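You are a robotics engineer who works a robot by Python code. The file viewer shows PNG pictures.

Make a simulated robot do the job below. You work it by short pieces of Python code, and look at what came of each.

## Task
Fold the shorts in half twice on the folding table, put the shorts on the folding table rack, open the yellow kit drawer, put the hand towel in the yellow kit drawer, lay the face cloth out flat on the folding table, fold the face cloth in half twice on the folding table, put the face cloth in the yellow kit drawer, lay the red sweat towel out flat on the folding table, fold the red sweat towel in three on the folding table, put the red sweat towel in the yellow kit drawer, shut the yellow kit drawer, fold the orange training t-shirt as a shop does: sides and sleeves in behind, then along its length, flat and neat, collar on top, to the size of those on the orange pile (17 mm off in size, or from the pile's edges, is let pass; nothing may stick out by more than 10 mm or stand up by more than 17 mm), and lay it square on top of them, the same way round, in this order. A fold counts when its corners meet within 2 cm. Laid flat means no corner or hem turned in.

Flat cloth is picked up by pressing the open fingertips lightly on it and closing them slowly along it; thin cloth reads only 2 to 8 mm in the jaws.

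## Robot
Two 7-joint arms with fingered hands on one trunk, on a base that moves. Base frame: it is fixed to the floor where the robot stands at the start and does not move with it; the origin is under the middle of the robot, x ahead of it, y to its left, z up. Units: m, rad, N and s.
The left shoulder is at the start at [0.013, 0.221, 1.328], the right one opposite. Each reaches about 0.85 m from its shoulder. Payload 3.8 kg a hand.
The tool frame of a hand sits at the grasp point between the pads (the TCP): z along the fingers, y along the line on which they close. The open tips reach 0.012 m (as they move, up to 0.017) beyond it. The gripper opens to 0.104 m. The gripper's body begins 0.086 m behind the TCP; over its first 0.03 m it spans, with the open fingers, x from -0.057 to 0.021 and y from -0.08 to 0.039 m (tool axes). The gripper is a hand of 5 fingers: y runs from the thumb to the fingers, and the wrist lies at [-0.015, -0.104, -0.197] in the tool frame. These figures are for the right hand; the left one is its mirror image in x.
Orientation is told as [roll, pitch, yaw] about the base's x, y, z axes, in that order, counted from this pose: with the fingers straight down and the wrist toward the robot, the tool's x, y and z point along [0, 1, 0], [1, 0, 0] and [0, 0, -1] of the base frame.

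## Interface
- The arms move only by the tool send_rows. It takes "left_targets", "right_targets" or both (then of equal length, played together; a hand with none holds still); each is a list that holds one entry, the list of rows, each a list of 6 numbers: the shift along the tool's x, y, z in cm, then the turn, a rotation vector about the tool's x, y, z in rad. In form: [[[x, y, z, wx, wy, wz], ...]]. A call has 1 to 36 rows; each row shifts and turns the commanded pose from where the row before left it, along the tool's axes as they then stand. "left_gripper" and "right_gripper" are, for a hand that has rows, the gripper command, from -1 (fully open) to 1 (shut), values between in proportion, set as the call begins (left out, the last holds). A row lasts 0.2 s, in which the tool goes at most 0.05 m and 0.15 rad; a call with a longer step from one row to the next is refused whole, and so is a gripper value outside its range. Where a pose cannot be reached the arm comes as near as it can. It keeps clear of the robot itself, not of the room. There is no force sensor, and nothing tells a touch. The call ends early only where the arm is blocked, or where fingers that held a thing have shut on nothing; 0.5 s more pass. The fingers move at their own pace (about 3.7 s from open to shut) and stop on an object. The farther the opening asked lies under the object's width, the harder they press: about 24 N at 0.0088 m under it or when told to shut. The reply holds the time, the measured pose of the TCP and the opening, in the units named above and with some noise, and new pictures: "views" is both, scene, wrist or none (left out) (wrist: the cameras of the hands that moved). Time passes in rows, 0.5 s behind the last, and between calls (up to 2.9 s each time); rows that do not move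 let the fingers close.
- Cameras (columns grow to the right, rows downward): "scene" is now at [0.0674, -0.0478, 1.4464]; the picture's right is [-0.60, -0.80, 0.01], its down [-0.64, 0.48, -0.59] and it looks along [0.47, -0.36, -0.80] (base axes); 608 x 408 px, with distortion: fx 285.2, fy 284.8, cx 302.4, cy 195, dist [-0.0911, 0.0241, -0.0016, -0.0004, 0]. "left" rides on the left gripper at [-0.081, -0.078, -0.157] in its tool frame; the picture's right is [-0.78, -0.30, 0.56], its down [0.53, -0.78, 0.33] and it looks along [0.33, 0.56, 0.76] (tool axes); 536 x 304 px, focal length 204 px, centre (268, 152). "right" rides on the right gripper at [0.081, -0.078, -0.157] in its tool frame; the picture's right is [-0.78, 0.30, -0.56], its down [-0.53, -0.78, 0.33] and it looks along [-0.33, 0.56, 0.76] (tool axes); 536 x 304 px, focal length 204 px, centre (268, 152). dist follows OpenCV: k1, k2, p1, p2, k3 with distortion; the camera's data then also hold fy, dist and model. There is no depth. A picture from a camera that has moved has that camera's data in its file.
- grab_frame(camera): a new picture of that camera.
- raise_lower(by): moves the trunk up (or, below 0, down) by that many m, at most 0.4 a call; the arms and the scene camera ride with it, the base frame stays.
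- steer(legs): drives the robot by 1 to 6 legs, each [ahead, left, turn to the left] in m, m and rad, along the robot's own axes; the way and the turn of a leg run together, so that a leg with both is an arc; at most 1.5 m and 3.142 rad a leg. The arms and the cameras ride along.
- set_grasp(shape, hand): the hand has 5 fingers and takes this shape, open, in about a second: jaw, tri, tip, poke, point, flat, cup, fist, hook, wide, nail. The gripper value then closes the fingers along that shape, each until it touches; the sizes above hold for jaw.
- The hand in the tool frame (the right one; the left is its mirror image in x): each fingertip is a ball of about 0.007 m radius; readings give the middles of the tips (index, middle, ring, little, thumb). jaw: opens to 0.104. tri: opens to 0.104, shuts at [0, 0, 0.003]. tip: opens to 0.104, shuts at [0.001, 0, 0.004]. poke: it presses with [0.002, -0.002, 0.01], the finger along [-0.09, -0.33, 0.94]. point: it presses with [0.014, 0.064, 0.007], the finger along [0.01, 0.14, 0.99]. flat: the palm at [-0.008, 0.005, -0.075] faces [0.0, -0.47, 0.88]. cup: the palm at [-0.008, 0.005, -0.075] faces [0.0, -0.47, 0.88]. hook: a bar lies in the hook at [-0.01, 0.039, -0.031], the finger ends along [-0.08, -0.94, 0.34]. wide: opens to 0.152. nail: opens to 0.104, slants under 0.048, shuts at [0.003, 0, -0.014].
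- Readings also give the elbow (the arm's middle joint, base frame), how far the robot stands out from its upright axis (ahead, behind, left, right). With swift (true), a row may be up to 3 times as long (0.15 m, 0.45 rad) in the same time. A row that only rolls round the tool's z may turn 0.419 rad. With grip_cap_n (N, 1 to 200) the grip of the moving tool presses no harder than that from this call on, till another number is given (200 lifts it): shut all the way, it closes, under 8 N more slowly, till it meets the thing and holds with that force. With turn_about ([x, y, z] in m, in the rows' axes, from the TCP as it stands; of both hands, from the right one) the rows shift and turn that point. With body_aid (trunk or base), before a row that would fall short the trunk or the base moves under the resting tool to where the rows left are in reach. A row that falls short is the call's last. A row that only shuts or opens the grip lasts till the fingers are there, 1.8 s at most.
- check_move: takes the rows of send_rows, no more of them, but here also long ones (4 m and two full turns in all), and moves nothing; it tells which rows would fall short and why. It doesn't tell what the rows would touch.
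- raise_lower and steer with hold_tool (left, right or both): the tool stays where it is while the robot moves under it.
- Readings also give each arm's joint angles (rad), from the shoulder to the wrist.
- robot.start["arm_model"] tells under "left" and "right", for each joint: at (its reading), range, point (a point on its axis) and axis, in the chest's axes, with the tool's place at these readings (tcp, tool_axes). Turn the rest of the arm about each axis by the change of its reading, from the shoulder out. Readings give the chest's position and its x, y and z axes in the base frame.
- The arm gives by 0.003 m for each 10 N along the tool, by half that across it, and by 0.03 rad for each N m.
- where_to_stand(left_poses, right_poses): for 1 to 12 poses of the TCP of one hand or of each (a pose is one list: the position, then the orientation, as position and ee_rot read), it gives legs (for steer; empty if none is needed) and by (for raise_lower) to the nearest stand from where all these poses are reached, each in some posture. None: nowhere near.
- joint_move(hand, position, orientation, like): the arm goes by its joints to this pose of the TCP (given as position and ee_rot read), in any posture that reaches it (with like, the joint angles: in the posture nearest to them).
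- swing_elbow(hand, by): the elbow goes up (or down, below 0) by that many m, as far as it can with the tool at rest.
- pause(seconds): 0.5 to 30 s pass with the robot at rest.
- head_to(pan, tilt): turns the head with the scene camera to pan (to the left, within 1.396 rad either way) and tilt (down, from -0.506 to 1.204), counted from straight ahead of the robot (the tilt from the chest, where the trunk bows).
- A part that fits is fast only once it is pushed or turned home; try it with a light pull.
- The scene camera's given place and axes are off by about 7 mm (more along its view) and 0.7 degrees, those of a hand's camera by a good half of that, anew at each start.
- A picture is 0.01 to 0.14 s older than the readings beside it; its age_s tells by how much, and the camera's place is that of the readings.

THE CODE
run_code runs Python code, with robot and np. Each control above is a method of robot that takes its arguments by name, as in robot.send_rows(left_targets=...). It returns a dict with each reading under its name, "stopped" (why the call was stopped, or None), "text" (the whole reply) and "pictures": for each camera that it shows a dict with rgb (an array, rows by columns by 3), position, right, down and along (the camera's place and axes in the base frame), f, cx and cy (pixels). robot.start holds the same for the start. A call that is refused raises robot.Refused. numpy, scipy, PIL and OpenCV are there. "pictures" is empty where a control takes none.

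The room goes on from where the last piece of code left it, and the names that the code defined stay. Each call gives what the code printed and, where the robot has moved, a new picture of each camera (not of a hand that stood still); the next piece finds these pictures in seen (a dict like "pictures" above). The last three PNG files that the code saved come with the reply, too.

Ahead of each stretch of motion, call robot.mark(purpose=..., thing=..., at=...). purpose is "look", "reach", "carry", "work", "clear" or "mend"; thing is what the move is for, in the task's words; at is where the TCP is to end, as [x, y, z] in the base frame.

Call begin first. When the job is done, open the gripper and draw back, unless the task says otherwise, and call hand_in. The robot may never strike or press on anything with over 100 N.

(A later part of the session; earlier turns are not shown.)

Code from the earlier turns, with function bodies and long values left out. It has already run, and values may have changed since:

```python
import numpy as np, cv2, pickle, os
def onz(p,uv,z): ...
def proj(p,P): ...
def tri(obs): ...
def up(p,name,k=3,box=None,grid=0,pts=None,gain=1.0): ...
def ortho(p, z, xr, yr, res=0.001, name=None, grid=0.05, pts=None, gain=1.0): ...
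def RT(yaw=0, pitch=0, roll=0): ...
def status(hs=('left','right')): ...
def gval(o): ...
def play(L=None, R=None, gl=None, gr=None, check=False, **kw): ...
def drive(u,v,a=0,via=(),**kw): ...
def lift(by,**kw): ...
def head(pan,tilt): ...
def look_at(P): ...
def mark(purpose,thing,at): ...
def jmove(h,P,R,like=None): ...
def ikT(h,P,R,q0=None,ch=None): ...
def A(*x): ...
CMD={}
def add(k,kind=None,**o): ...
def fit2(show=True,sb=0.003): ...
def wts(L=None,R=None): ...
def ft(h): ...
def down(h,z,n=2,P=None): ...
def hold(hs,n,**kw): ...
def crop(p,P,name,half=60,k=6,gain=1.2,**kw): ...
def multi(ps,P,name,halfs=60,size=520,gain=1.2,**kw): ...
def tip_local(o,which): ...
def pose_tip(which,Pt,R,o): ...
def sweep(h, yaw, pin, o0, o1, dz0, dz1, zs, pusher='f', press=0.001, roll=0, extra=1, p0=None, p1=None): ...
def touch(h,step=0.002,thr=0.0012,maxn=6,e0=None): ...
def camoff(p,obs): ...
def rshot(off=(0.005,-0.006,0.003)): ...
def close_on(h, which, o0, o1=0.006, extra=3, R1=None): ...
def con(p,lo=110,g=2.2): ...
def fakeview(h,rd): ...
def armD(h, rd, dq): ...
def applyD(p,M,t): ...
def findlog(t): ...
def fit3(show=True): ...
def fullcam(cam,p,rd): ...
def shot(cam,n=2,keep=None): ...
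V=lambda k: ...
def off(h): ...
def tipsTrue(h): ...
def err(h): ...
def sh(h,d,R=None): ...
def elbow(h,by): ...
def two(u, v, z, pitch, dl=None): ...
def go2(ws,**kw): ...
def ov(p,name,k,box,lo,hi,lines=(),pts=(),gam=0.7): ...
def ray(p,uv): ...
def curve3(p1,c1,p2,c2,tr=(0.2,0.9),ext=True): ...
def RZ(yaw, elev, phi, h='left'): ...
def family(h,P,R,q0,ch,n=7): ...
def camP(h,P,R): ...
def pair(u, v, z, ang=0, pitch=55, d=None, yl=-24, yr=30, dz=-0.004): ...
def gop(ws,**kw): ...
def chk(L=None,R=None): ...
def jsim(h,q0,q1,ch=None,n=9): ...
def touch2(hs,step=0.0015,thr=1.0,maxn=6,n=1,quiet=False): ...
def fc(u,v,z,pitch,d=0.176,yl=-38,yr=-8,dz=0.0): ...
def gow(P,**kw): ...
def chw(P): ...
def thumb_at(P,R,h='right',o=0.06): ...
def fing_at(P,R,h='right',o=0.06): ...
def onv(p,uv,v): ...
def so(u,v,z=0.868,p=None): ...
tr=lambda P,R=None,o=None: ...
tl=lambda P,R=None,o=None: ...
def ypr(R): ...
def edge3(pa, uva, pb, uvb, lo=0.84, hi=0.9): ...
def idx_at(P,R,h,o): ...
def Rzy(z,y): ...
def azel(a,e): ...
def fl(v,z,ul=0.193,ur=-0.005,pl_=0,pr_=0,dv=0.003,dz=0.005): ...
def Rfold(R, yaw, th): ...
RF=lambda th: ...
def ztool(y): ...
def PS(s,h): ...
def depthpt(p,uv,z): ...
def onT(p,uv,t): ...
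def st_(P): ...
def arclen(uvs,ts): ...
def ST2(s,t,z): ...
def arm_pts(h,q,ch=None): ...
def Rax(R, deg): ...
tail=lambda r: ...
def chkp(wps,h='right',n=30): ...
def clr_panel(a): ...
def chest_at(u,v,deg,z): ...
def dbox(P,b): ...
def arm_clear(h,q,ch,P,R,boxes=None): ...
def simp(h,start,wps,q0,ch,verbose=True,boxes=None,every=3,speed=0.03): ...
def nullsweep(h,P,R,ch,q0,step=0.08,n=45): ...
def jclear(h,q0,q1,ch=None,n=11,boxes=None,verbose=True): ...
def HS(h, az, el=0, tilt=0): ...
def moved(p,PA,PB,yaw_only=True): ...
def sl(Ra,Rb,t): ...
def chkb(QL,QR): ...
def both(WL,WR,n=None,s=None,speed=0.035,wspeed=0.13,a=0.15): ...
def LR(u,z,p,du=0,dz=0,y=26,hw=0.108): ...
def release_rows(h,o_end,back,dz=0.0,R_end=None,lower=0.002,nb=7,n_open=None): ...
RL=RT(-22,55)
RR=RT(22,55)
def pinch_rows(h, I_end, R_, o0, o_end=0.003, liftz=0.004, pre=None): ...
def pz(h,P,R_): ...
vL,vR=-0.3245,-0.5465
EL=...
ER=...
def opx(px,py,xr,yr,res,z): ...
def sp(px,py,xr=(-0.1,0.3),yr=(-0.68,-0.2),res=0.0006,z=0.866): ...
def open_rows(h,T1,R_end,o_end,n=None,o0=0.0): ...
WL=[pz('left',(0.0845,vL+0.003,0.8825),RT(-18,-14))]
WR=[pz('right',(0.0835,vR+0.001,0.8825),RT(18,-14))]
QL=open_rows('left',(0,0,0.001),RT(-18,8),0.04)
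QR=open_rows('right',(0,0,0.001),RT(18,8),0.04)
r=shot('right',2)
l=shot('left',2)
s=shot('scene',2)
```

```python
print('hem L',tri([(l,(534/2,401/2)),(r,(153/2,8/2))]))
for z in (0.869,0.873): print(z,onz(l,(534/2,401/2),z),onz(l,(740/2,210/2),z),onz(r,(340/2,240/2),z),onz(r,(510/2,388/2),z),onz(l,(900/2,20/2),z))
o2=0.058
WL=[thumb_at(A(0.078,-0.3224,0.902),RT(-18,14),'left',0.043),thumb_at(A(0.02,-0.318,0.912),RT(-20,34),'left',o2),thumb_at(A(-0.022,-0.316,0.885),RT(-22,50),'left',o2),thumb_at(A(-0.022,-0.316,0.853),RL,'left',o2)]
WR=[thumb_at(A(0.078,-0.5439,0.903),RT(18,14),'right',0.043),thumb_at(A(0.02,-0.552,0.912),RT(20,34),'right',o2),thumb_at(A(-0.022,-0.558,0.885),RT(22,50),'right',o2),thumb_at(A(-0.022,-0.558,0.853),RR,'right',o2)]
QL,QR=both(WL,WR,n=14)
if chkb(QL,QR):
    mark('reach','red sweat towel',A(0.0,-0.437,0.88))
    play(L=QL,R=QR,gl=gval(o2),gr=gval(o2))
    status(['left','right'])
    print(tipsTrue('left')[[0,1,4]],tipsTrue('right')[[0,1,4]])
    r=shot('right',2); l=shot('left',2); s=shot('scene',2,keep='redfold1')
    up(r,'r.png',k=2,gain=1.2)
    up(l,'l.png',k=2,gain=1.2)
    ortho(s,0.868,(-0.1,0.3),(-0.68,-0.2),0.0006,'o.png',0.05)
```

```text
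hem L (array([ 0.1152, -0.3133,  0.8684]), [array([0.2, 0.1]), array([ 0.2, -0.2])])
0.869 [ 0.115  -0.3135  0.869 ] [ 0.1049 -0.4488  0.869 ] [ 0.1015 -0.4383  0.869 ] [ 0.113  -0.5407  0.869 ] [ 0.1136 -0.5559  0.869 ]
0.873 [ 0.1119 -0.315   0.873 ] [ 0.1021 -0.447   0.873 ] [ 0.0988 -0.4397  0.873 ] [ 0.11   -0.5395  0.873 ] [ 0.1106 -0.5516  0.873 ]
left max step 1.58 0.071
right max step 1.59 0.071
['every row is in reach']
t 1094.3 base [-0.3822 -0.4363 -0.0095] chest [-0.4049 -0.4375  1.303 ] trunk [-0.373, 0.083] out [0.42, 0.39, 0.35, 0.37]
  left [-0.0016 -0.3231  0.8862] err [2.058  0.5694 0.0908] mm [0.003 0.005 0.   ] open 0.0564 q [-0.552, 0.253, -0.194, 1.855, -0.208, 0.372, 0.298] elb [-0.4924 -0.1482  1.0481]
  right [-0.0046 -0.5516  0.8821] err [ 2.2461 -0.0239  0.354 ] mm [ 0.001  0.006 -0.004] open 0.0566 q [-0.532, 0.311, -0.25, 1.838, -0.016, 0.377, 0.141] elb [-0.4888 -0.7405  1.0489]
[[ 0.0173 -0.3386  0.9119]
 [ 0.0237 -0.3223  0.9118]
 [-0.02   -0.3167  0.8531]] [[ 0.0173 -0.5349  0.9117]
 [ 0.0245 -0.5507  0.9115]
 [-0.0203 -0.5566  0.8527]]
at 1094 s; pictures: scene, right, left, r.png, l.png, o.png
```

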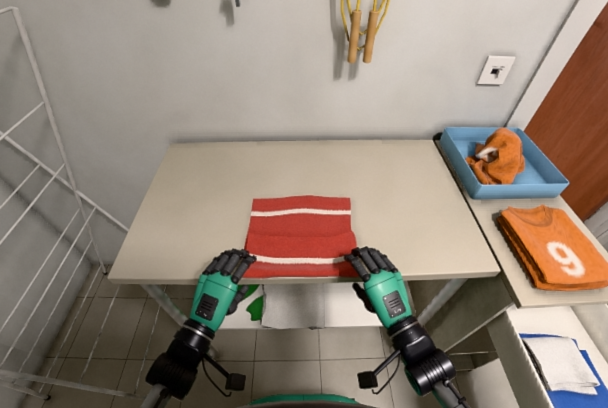

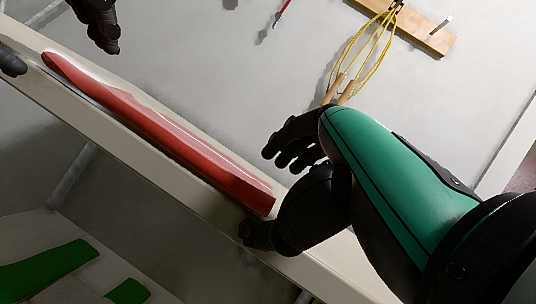

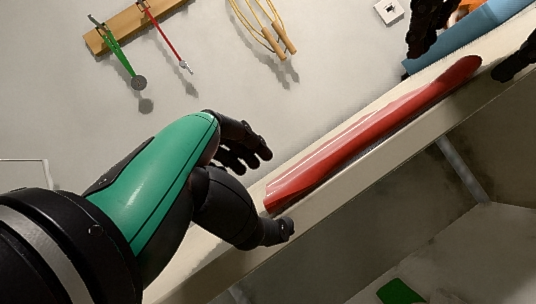

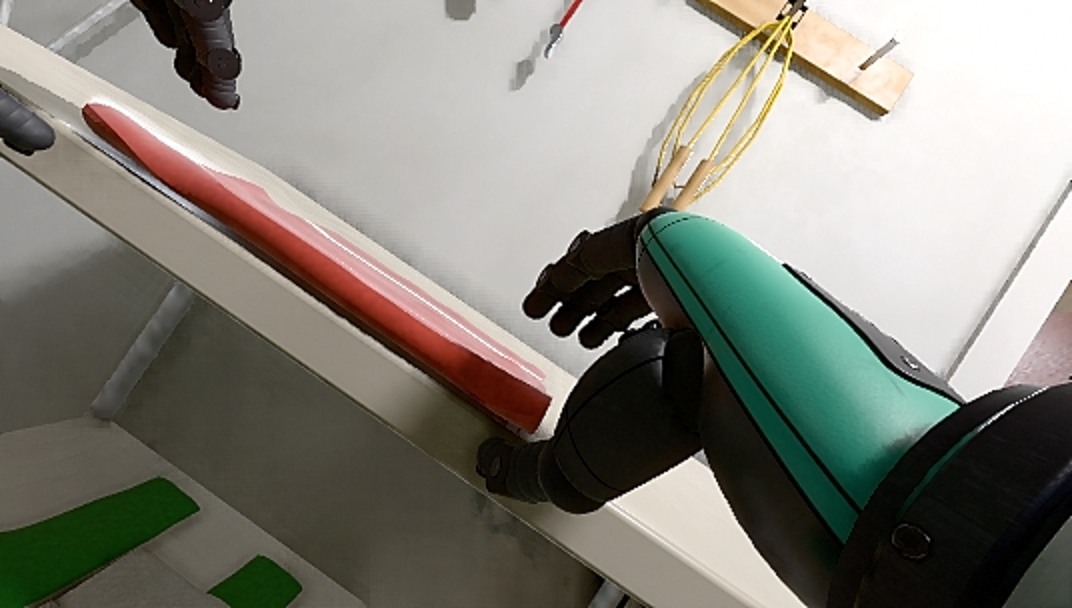

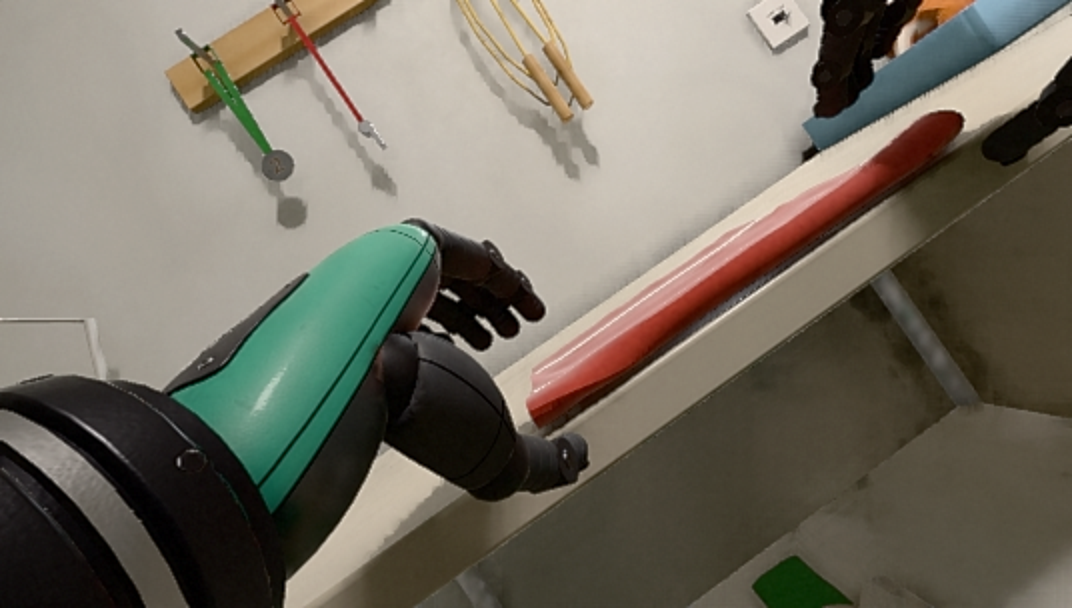

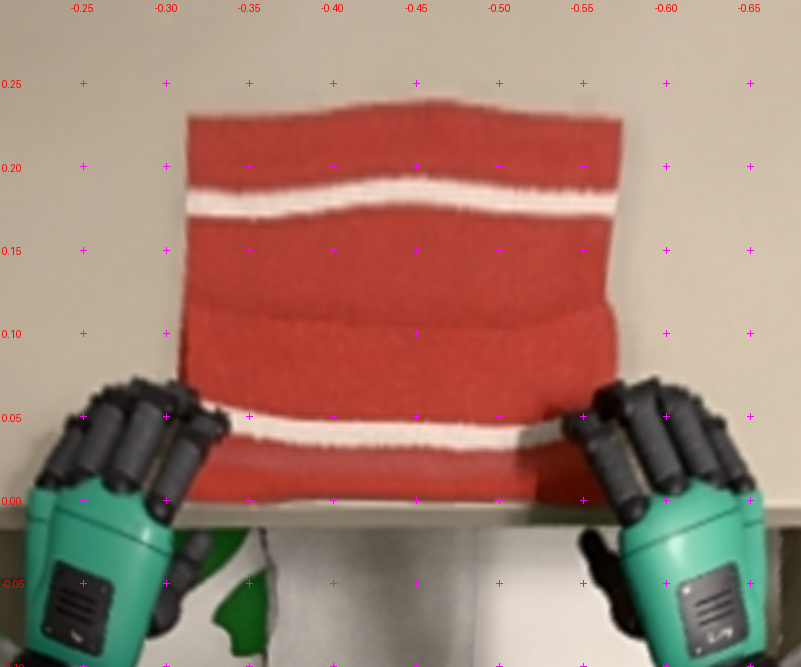

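```python
o2=0.0565
mark('reach','red sweat towel',A(-0.005,-0.437,0.865))
WL=[idx_at(A(0.0145,-0.338,0.89),RL,'left',o2),idx_at(A(0.0145,-0.338,0.876),RL,'left',o2)]
WR=[idx_at(A(0.0145,-0.538,0.89),RR,'right',o2),idx_at(A(0.0145,-0.538,0.8755),RR,'right',o2)]
QL,QR=both(WL,WR,n=5)
play(L=QL,R=QR)
print(err('left'),err('right'))
touch2(['left','right'],step=0.0015,thr=0.5,maxn=3)
print(tipsTrue('left')[[0,1,4]],tipsTrue('right')[[0,1,4]])
WL=[(CMD['left'][0]+A(-0.019,0.001,-0.0005),RL)]
WR=[(CMD['right'][0]+A(-0.019,-0.001,-0.0005),RR)]
QL,QR=both(WL,WR,n=4)
play(L=QL,R=QR)
print(err('left'),err('right'))
print(tipsTrue('left')[[0,1,4]],tipsTrue('right')[[0,1,4]])
r=shot('right',2); l=shot('left',2); s=shot('scene',2)
up(r,'r.png',k=2,gain=1.3)
up(l,'l.png',k=2,gain=1.3)
ortho(s,0.868,(-0.1,0.3),(-0.68,-0.2),0.0006,'o.png',0.05)
```

```text
[2.1 0.3 0.1] [ 2.1  0.6 -0.3]
[('l', np.float64(0.8499), np.float64(-0.1)), ('r', np.float64(0.8457), np.float64(0.2))]
[('l', np.float64(0.8484), np.float64(0.6)), ('r', np.float64(0.8442), np.float64(0.7))]
[[ 0.0173 -0.3382  0.8747]
 [ 0.0237 -0.3219  0.8746]
 [-0.02   -0.3163  0.8159]] [[ 0.0173 -0.5375  0.8745]
 [ 0.0245 -0.5534  0.8743]
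 [-0.0203 -0.5592  0.8155]]
[2.2 0.5 0.7] [ 1.6 -0.   0.2]
[[-0.0014 -0.337   0.8743]
 [ 0.005  -0.3207  0.8742]
 [-0.0387 -0.3151  0.8156]] [[-0.0019 -0.5384  0.8734]
 [ 0.0052 -0.5543  0.8732]
 [-0.0395 -0.5602  0.8144]]
at 1098 s; pictures: scene, right, left, r.png, l.png, o.png
```

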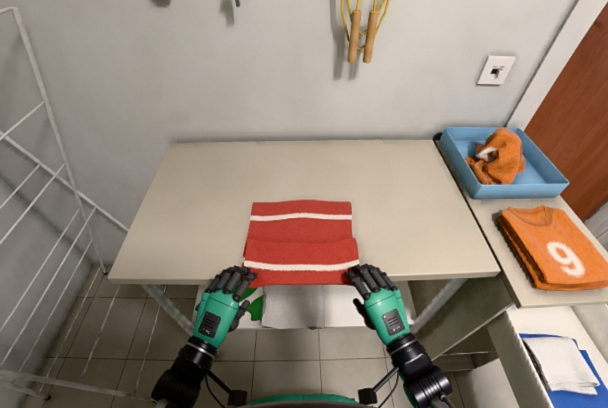

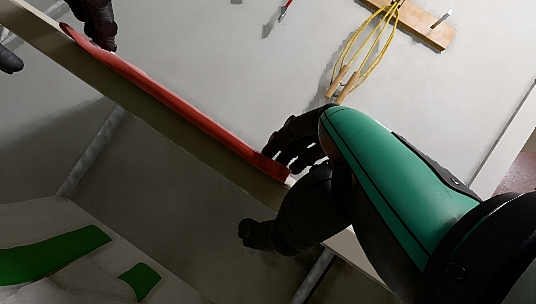

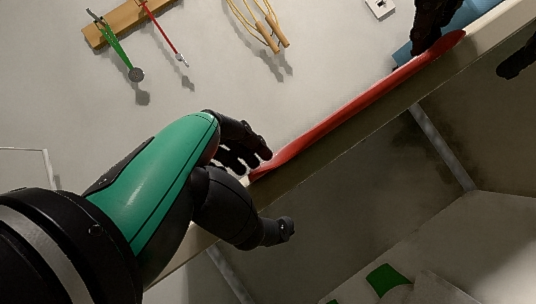

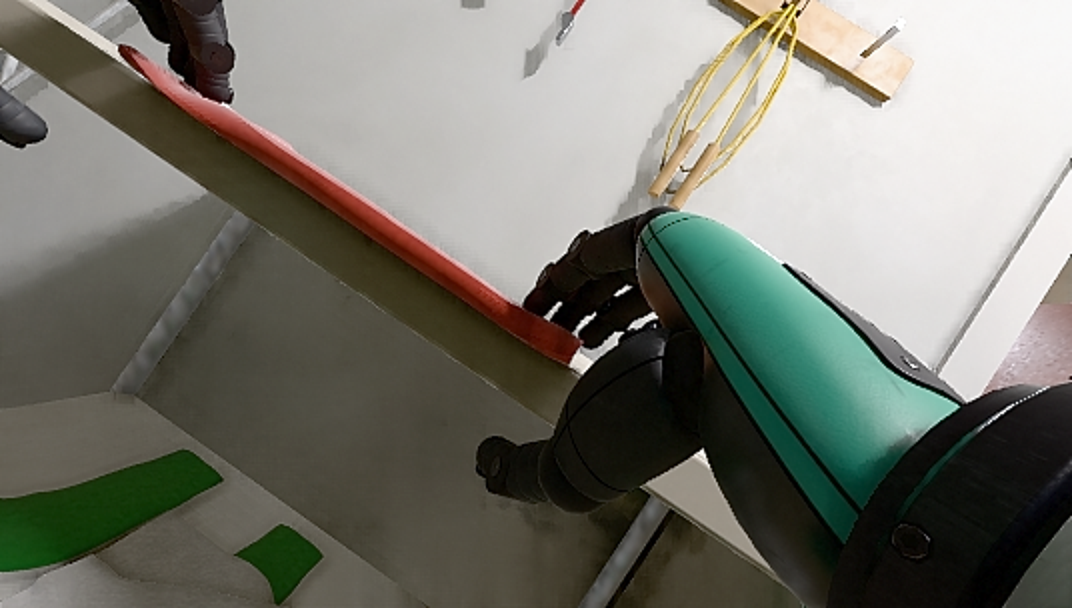

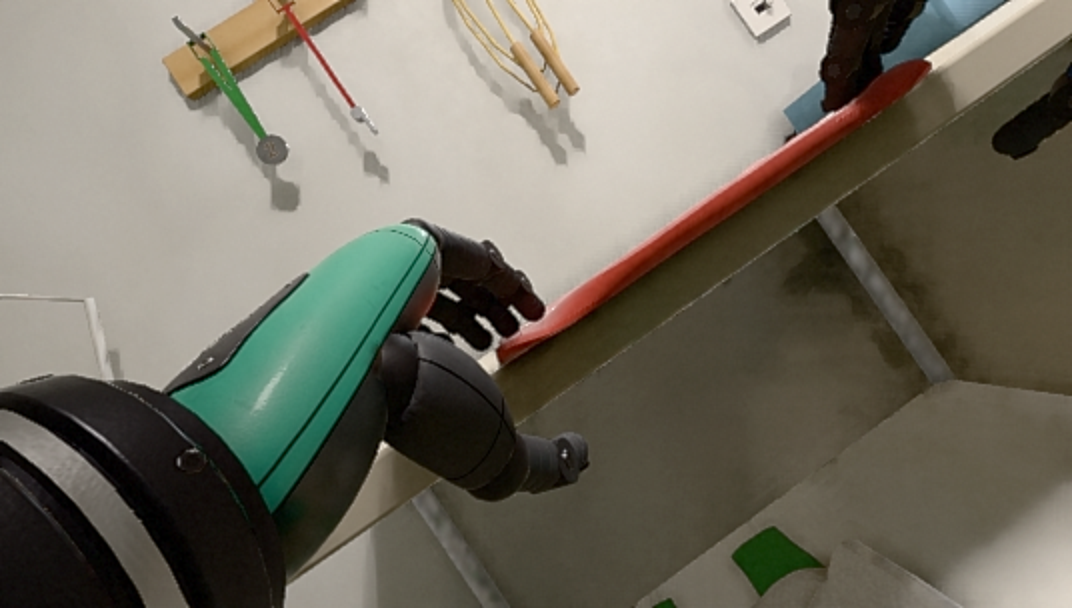

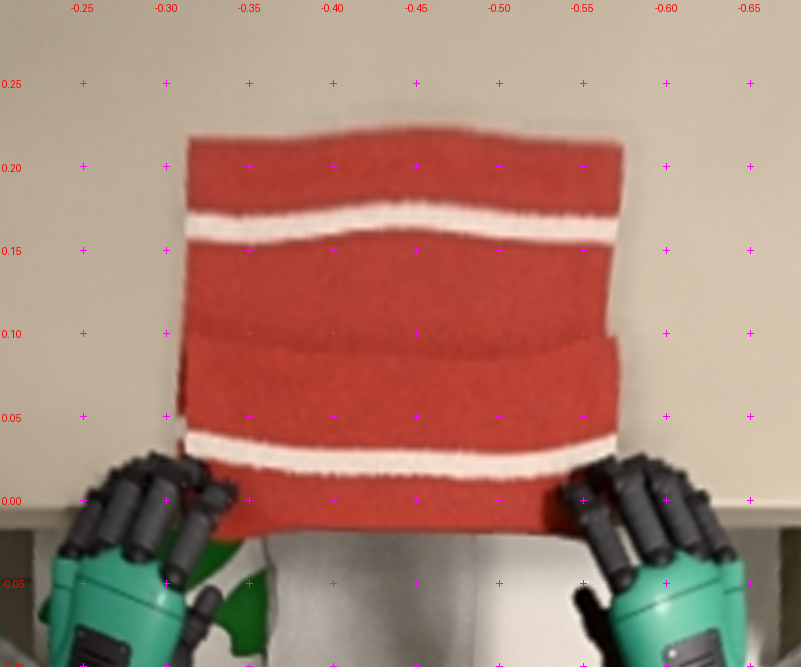

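```python
QL=pinch_rows('left',A(-0.004,-0.337,0.876),RL,o2,o_end=0.005); QR=pinch_rows('right',A(-0.004,-0.539,0.876),RR,o2,o_end=0.005)
print(len(QL),len(QR), QL[-1][0]+off('left')+RL@tip_local(0.003,'t'), QR[-1][0]+off('right')+RR@tip_local(0.003,'t'))
n=max(len(QL),len(QR))+1
QL+= [QL[-1]]*(n-len(QL)); QR+=[QR[-1]]*(n-len(QR))
play(L=QL,R=QR,gl=1,gr=1)
status(['left','right'])
print(tipsTrue('left')[[0,1,4]],tipsTrue('right')[[0,1,4]])
r=shot('right',2); l=shot('left',2); s=shot('scene',2)
up(r,'r.png',k=2,gain=1.3)
up(l,'l.png',k=2,gain=1.3)
ortho(s,0.868,(-0.1,0.3),(-0.68,-0.2),0.0006,'o.png',0.05)
```

```text
11 11 [-0.0125 -0.3271  0.8621] [-0.0125 -0.5489  0.8621]
t 1100.8 base [-0.3822 -0.4363 -0.0095] chest [-0.4051 -0.4377  1.3031] trunk [-0.373, 0.083] out [0.4, 0.39, 0.35, 0.37]
  left [-0.0063 -0.3271  0.8729] err [1.7779 0.2047 0.4728] mm [0.003 0.003 0.   ] open 0.0 q [-0.546, 0.232, -0.201, 1.806, -0.206, 0.412, 0.276] elb [-0.4915 -0.1547  1.0461]
  right [-0.0104 -0.5493  0.8694] err [1.3873 0.1801 0.5555] mm [ 0.001  0.006 -0.002] open 0.0 q [-0.531, 0.297, -0.257, 1.796, -0.019, 0.415, 0.129] elb [-0.4891 -0.7364  1.0483]
[[-0.0057 -0.3352  0.8721]
 [ 0.003  -0.319   0.8723]
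 [-0.0115 -0.3262  0.8607]] [[-0.0042 -0.5379  0.8733]
 [ 0.0028 -0.5561  0.8717]
 [-0.0132 -0.5479  0.8576]]
at 1101 s; pictures: scene, right, left, r.png, l.png, o.png
```

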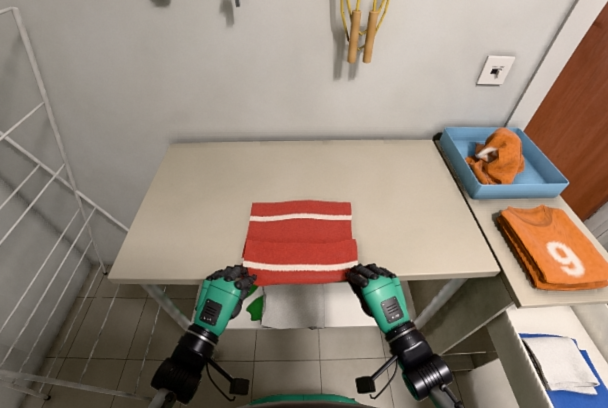

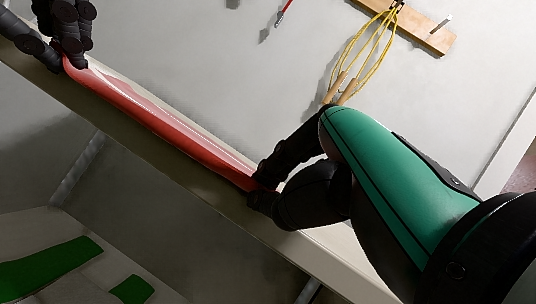

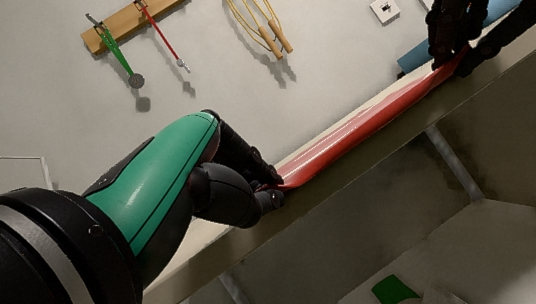

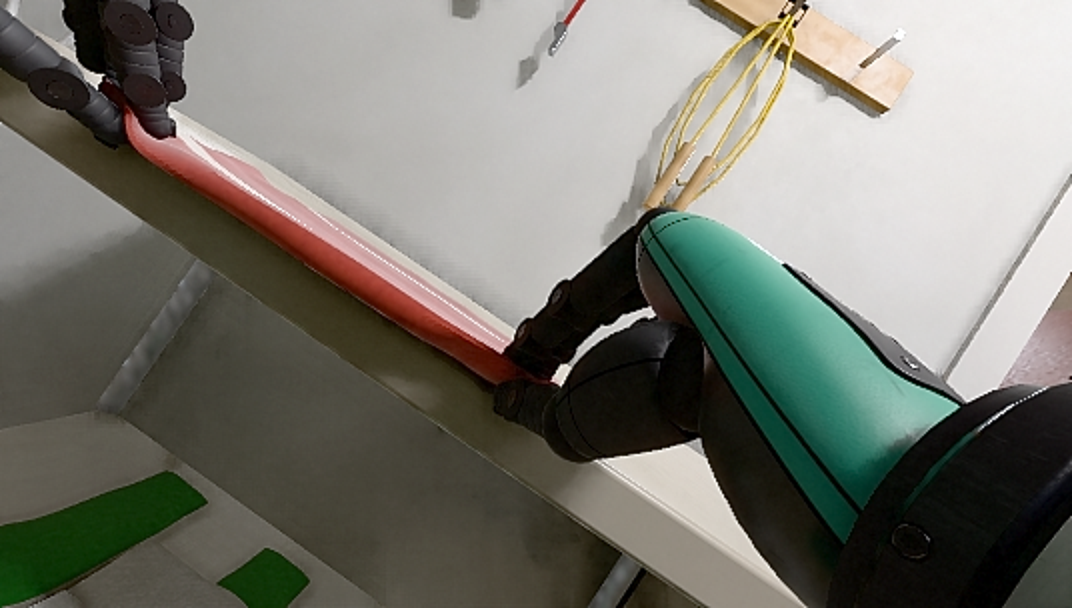

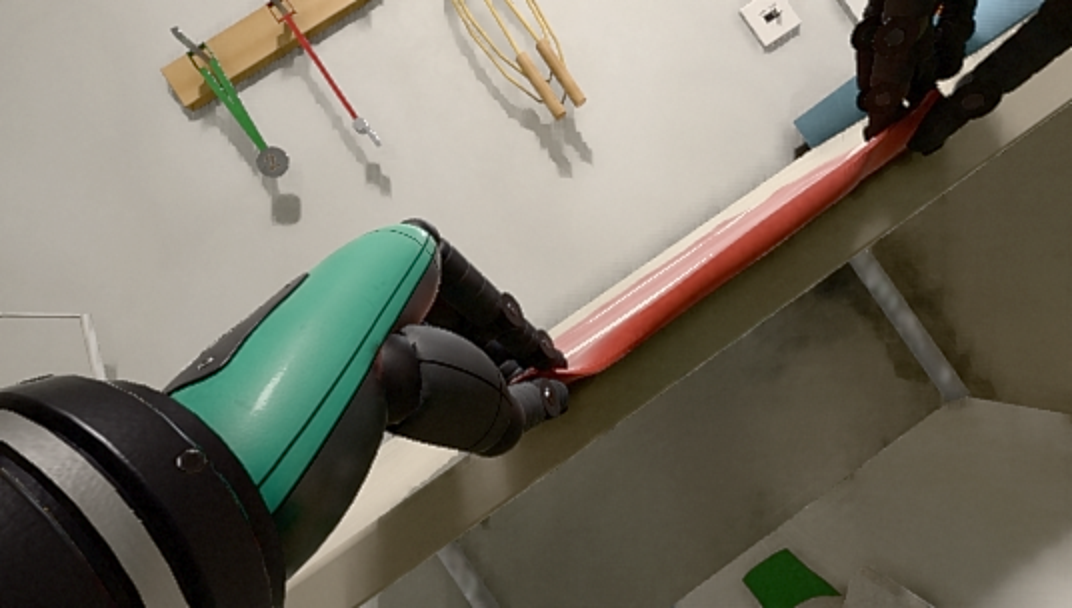

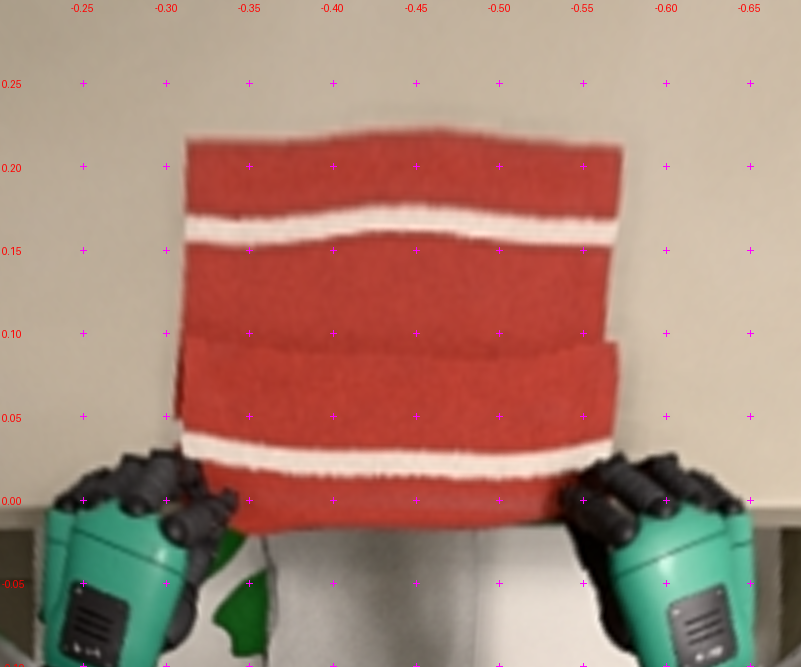

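```python
vL,vR=-0.328,-0.5495
def mk(pts,dvL=0,dvR=0):
    return ([pz('left',(u,vL+dvL,z),RT(-y,p)) for u,z,y,p in pts],[pz('right',(u,vR+dvR,z),RT(y,p)) for u,z,y,p in pts])
P1=[(-0.002,0.895,22,50),(0.022,0.93,21,40),(0.058,0.961,20,28),(0.097,0.974,19,17)]
P2=[(0.14,0.964,18,8),(0.17,0.937,18,0),(0.186,0.895,18,-7)]
ok=chkb(*both(*mk(P1+P2),n=26))
QL,QR=both(*mk(P1),n=11)
if ok:
    mark('work','red sweat towel',A(0.097,-0.438,0.974))
    play(L=QL,R=QR)
    status(['left','right'])
    r=shot('right',2); l=shot('left',2); s=shot('scene',2)
    up(r,'r.png',k=2,gain=1.3)
    up(l,'l.png',k=2,gain=1.3)
    up(s,'s.png',k=4,box=(200,140,410,310))
```

```text
left max step 1.49 0.052
right max step 1.49 0.052
['every row is in reach']
t 1103.8 base [-0.3822 -0.4363 -0.0095] chest [-0.4051 -0.4377  1.3036] trunk [-0.373, 0.083] out [0.52, 0.39, 0.43, 0.39]
  left [ 0.0997 -0.3275  0.9764] err [ 1.5122 -0.5181  1.2652] mm [-0. -0.  0.] open 0.0 q [0.138, 0.529, -0.443, 2.089, 0.253, -1.012, 0.363] elb [-0.3054 -0.0811  1.0489]
  right [ 0.0959 -0.55    0.9721] err [1.2216 1.4265 0.667 ] mm [0.005 0.006 0.002] open 0.0 q [0.066, 0.389, -0.346, 2.086, 0.25, -1.037, 0.197] elb [-0.326  -0.7606  1.0309]
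at 1104 s; pictures: scene, right, left, r.png, l.png, s.png
```

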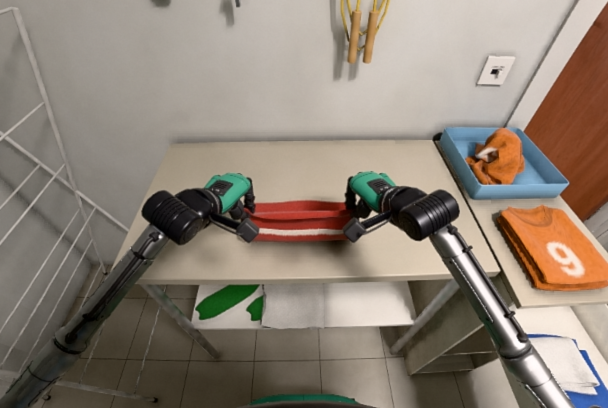

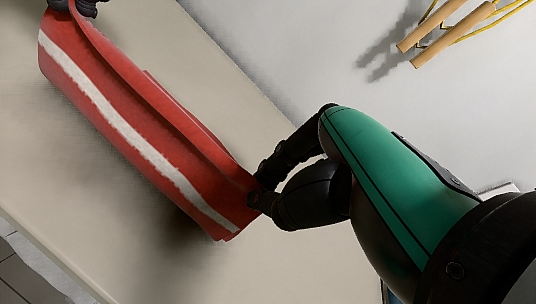

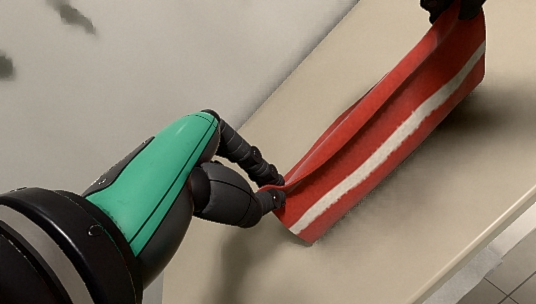

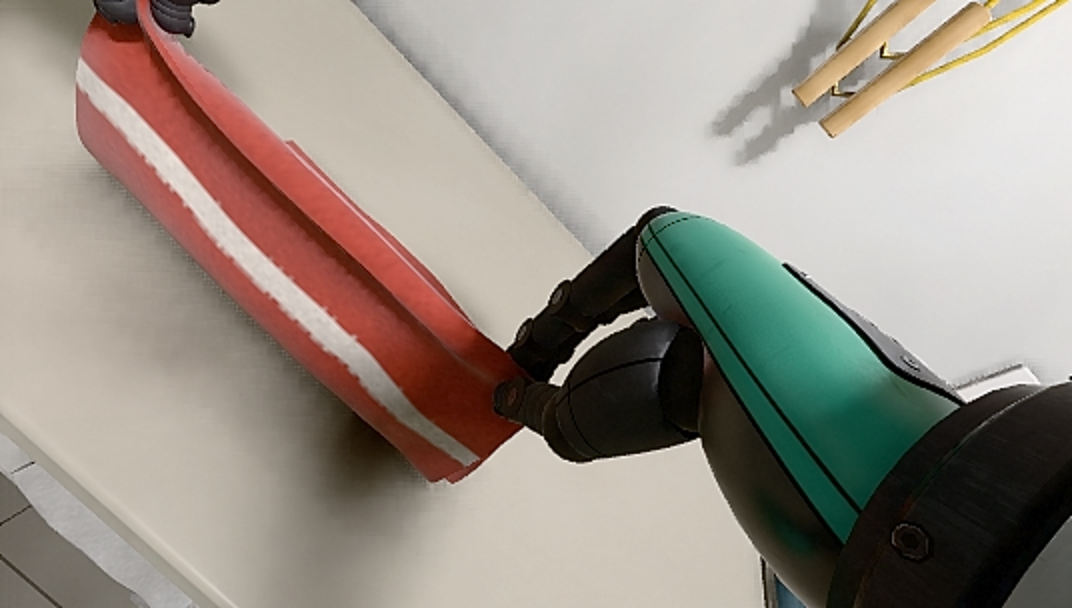

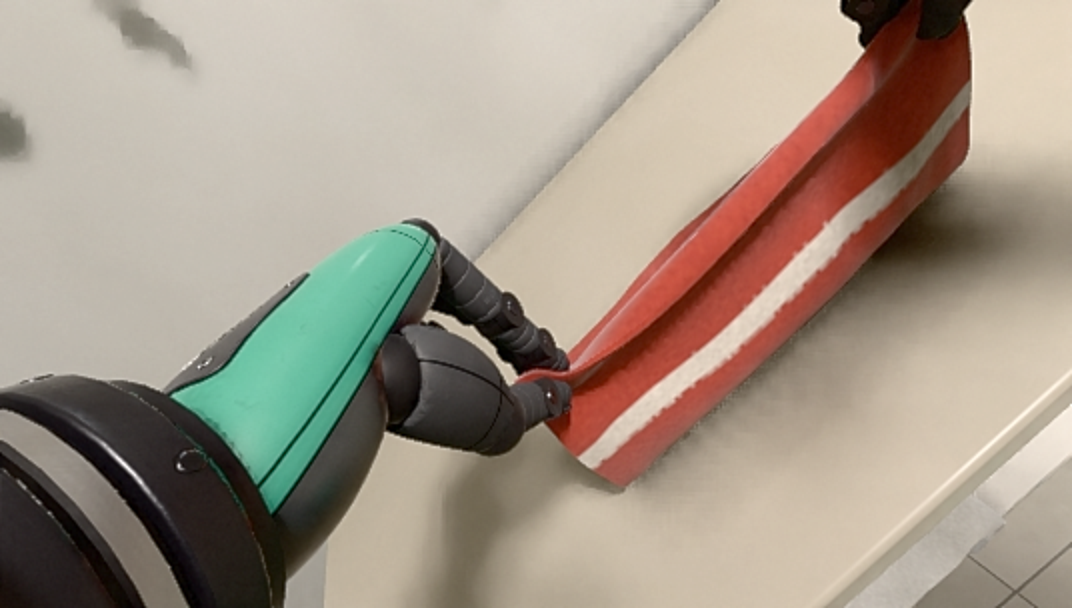

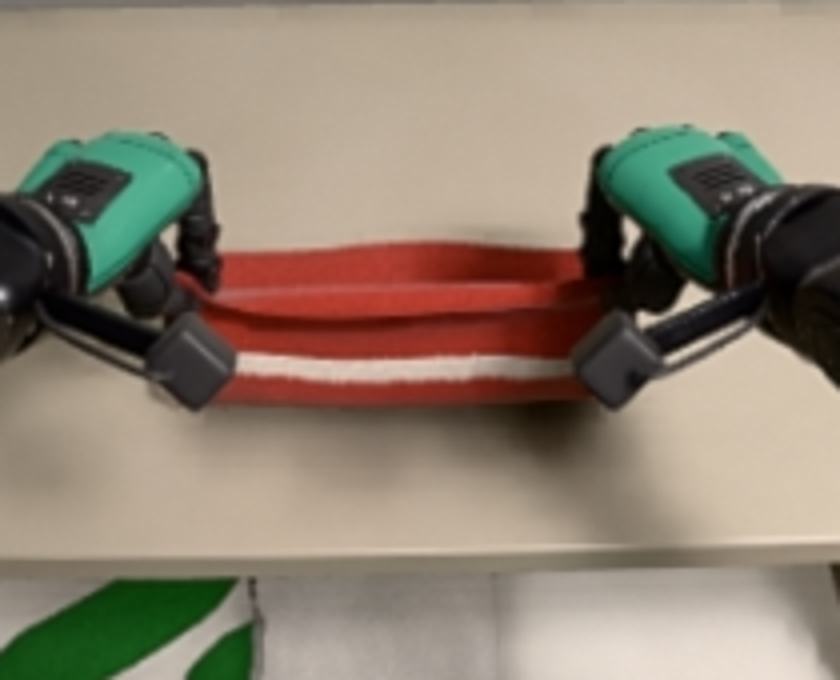

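```python
print('far L',tri([(r,(289/2,141/2)),(s,(200+217/4,140+254/4))]), onz(r,(289/2,141/2),0.864))
for z in (0.862,0.87,0.88): print(z,'hingeL',onz(l,(624/2,489/2),z),'hingeR',onz(r,(434/2,482/2),z),'innerR',onz(r,(454/2,483/2),z))
print('stripeL',tri([(l,(588/2,462/2)),(r,(78/2,72/2))]),'stripeR',tri([(r,(472/2,462/2)),(l,(970/2,95/2))]))
up(r,'r.png',k=6,box=(190,170,290,260),gain=1.7)
up(l,'l.png',k=6,box=(250,170,350,260),gain=1.4)
```

```text
far L (array([ 0.2081, -0.3186,  0.8713]), [array([ 0.7, -0.3]), array([-0.1,  0.4])]) [ 0.2144 -0.3125  0.864 ]
0.862 hingeL [ 0.0953 -0.3004  0.862 ] hingeR [ 0.0969 -0.5689  0.862 ] innerR [ 0.1054 -0.5796  0.862 ]
0.87 hingeL [ 0.0907 -0.3026  0.87  ] hingeR [ 0.0924 -0.5671  0.87  ] innerR [ 0.1005 -0.5774  0.87  ]
0.88 hingeL [ 0.0849 -0.3052  0.88  ] hingeR [ 0.0867 -0.565   0.88  ] innerR [ 0.0945 -0.5748  0.88  ]
stripeL (array([ 0.0885, -0.3067,  0.917 ]), [array([-0.2, -0.3]), array([-0.4,  0.2])]) stripeR (array([ 0.0886, -0.5675,  0.9141]), [array([-0.2,  0.2]), array([-0.3, -0.1])])
at 1104 s; pictures: r.png, l.png
```

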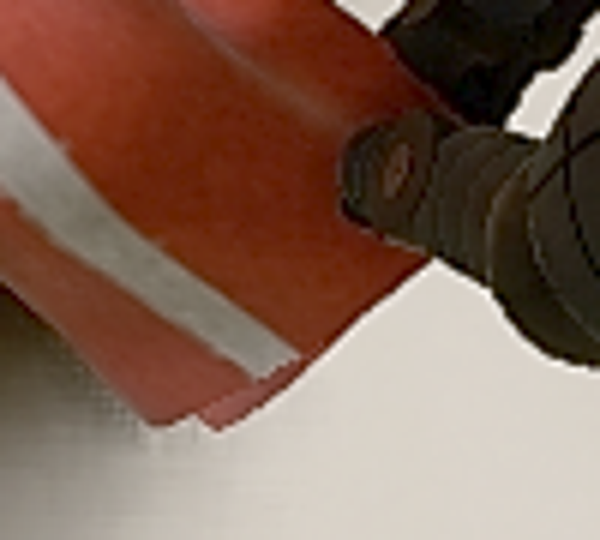

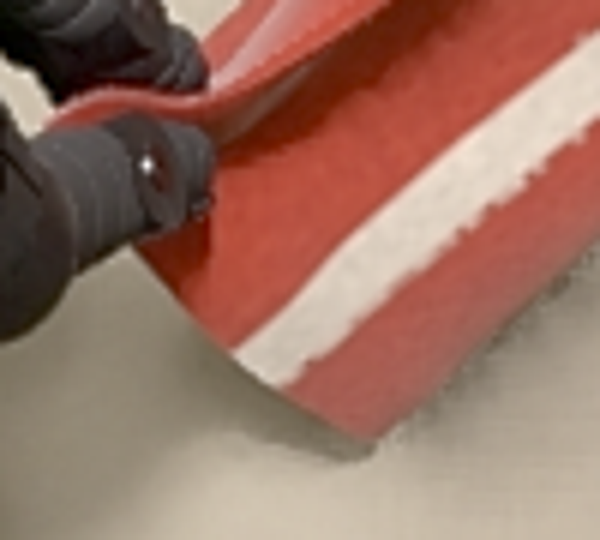

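```python
P2=[(0.117,0.977,19,12),(0.15,0.962,18,5),(0.175,0.934,18,-3),(0.187,0.897,18,-10)]
WL,WR=mk(P2); WL=[(p+A(0,-0.001*(i+1),0),R_) for i,(p,R_) in enumerate(WL)]
QL,QR=both(WL,WR,n=11)
if chkb(QL,QR):
    mark('work','red sweat towel',A(0.188,-0.44,0.89))
    play(L=QL,R=QR)
    status(['left','right'])
    r=shot('right',2); l=shot('left',2); s=shot('scene',2)
    up(r,'r.png',k=2,gain=1.3)
    up(l,'l.png',k=2,gain=1.3)
    up(s,'s.png',k=4,box=(200,140,410,310))
```

```text
left max step 1.53 0.054
right max step 1.52 0.054
['every row is in reach']
t 1106.6 base [-0.3822 -0.4363 -0.0095] chest [-0.4049 -0.4375  1.3028] trunk [-0.373, 0.083] out [0.63, 0.39, 0.35, 0.34]
  left [ 0.1896 -0.3327  0.9002] err [ 2.2861 -0.4021  1.8491] mm [-0.005 -0.002 -0.003] open 0.0 q [0.665, 0.246, -0.581, 1.276, 0.454, -1.255, 0.157] elb [-0.1709 -0.162   1.088 ]
  right [ 0.1861 -0.5492  0.8954] err [1.1187 1.2309 1.2016] mm [0.002 0.004 0.002] open 0.0 q [0.637, 0.213, -0.527, 1.271, 0.417, -1.267, 0.11] elb [-0.1778 -0.7069  1.0821]
at 1107 s; pictures: scene, right, left, r.png, l.png, s.png
```

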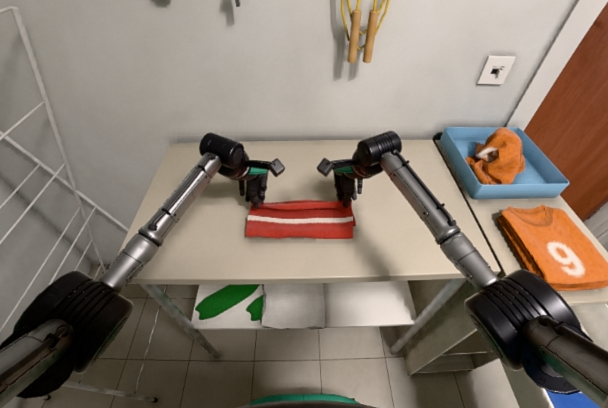

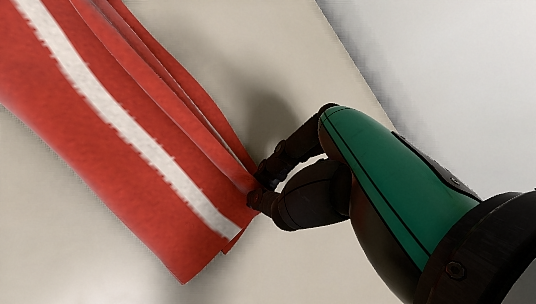

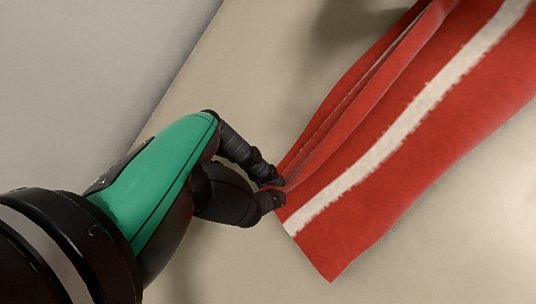

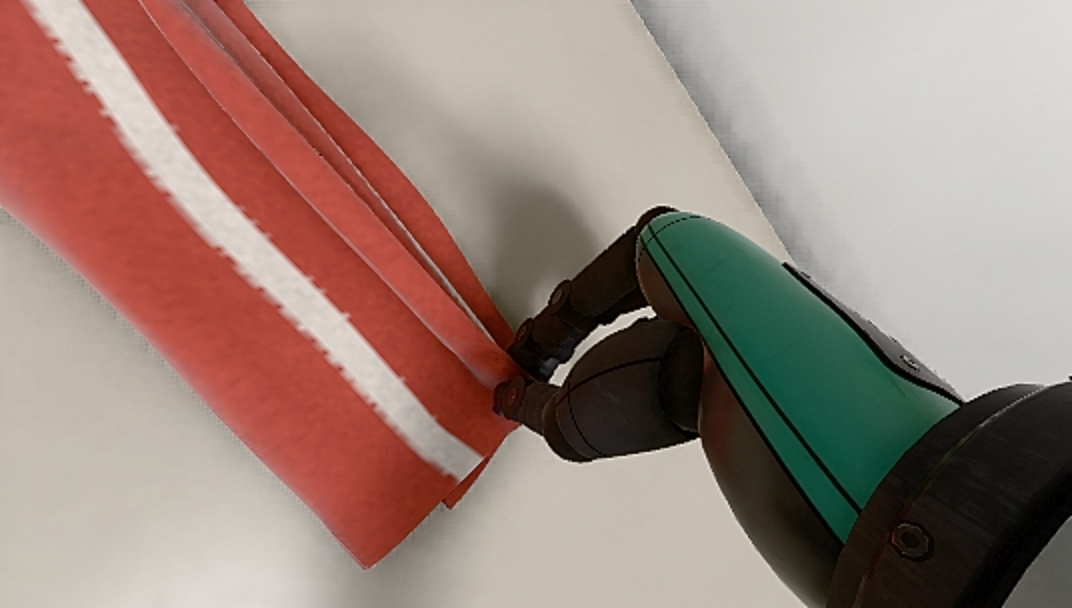

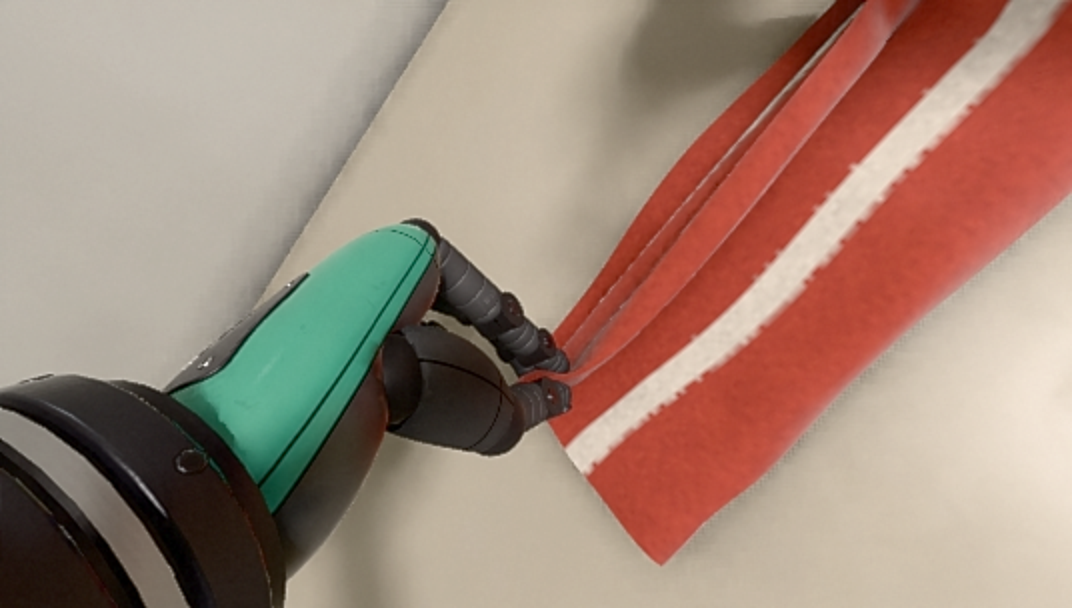

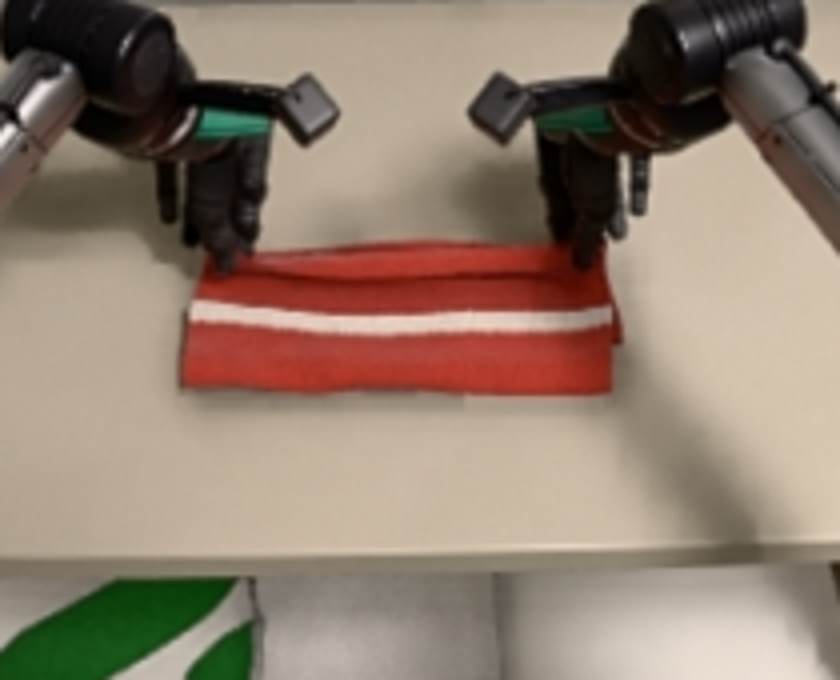

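```python
S=lambda x,y:(200+x/4,140+y/4)
print('innerR',tri([(r,(449/2,508/2)),(s,S(621,343))]))
print('foldR',tri([(r,(367/2,569/2)),(s,S(612,393))]))
print('foldL',tri([(l,(662/2,565/2)),(s,S(182,386))]))
print('stripeR',tri([(r,(472/2,468/2)),(s,S(611,316))]))
print('stripeL',tri([(l,(576/2,460/2)),(s,S(192,308))]))
print('far hem mid',onz(r,(430/2,205/2),0.868),onz(l,(690/2,150/2),0.868),onz(s,S(420,241),0.868))
up(r,'r.png',k=5,box=(110,40,290,290),gain=1.5)
up(l,'l.png',k=5,box=(250,0,470,230),gain=1.3)
```

```text
innerR (array([ 0.132 , -0.575 ,  0.8692]), [array([0.1, 0.1]), array([-0.,  0.])])
foldR (array([ 0.0959, -0.5648,  0.8682]), [array([-0., -0.]), array([ 0., -0.])])
foldL (array([ 0.101 , -0.3088,  0.8753]), [array([-0.,  0.]), array([0., 0.])])
stripeR (array([ 0.1502, -0.5703,  0.8728]), [array([0.6, 0.3]), array([-0.2,  0.1])])
stripeL (array([ 0.1546, -0.3105,  0.8817]), [array([-0.7,  0.3]), array([0.3, 0.2])])
far hem mid [ 0.2222 -0.4628  0.868 ] [ 0.2196 -0.4602  0.868 ] [ 0.2203 -0.4529  0.868 ]
at 1107 s; pictures: r.png, l.png
```

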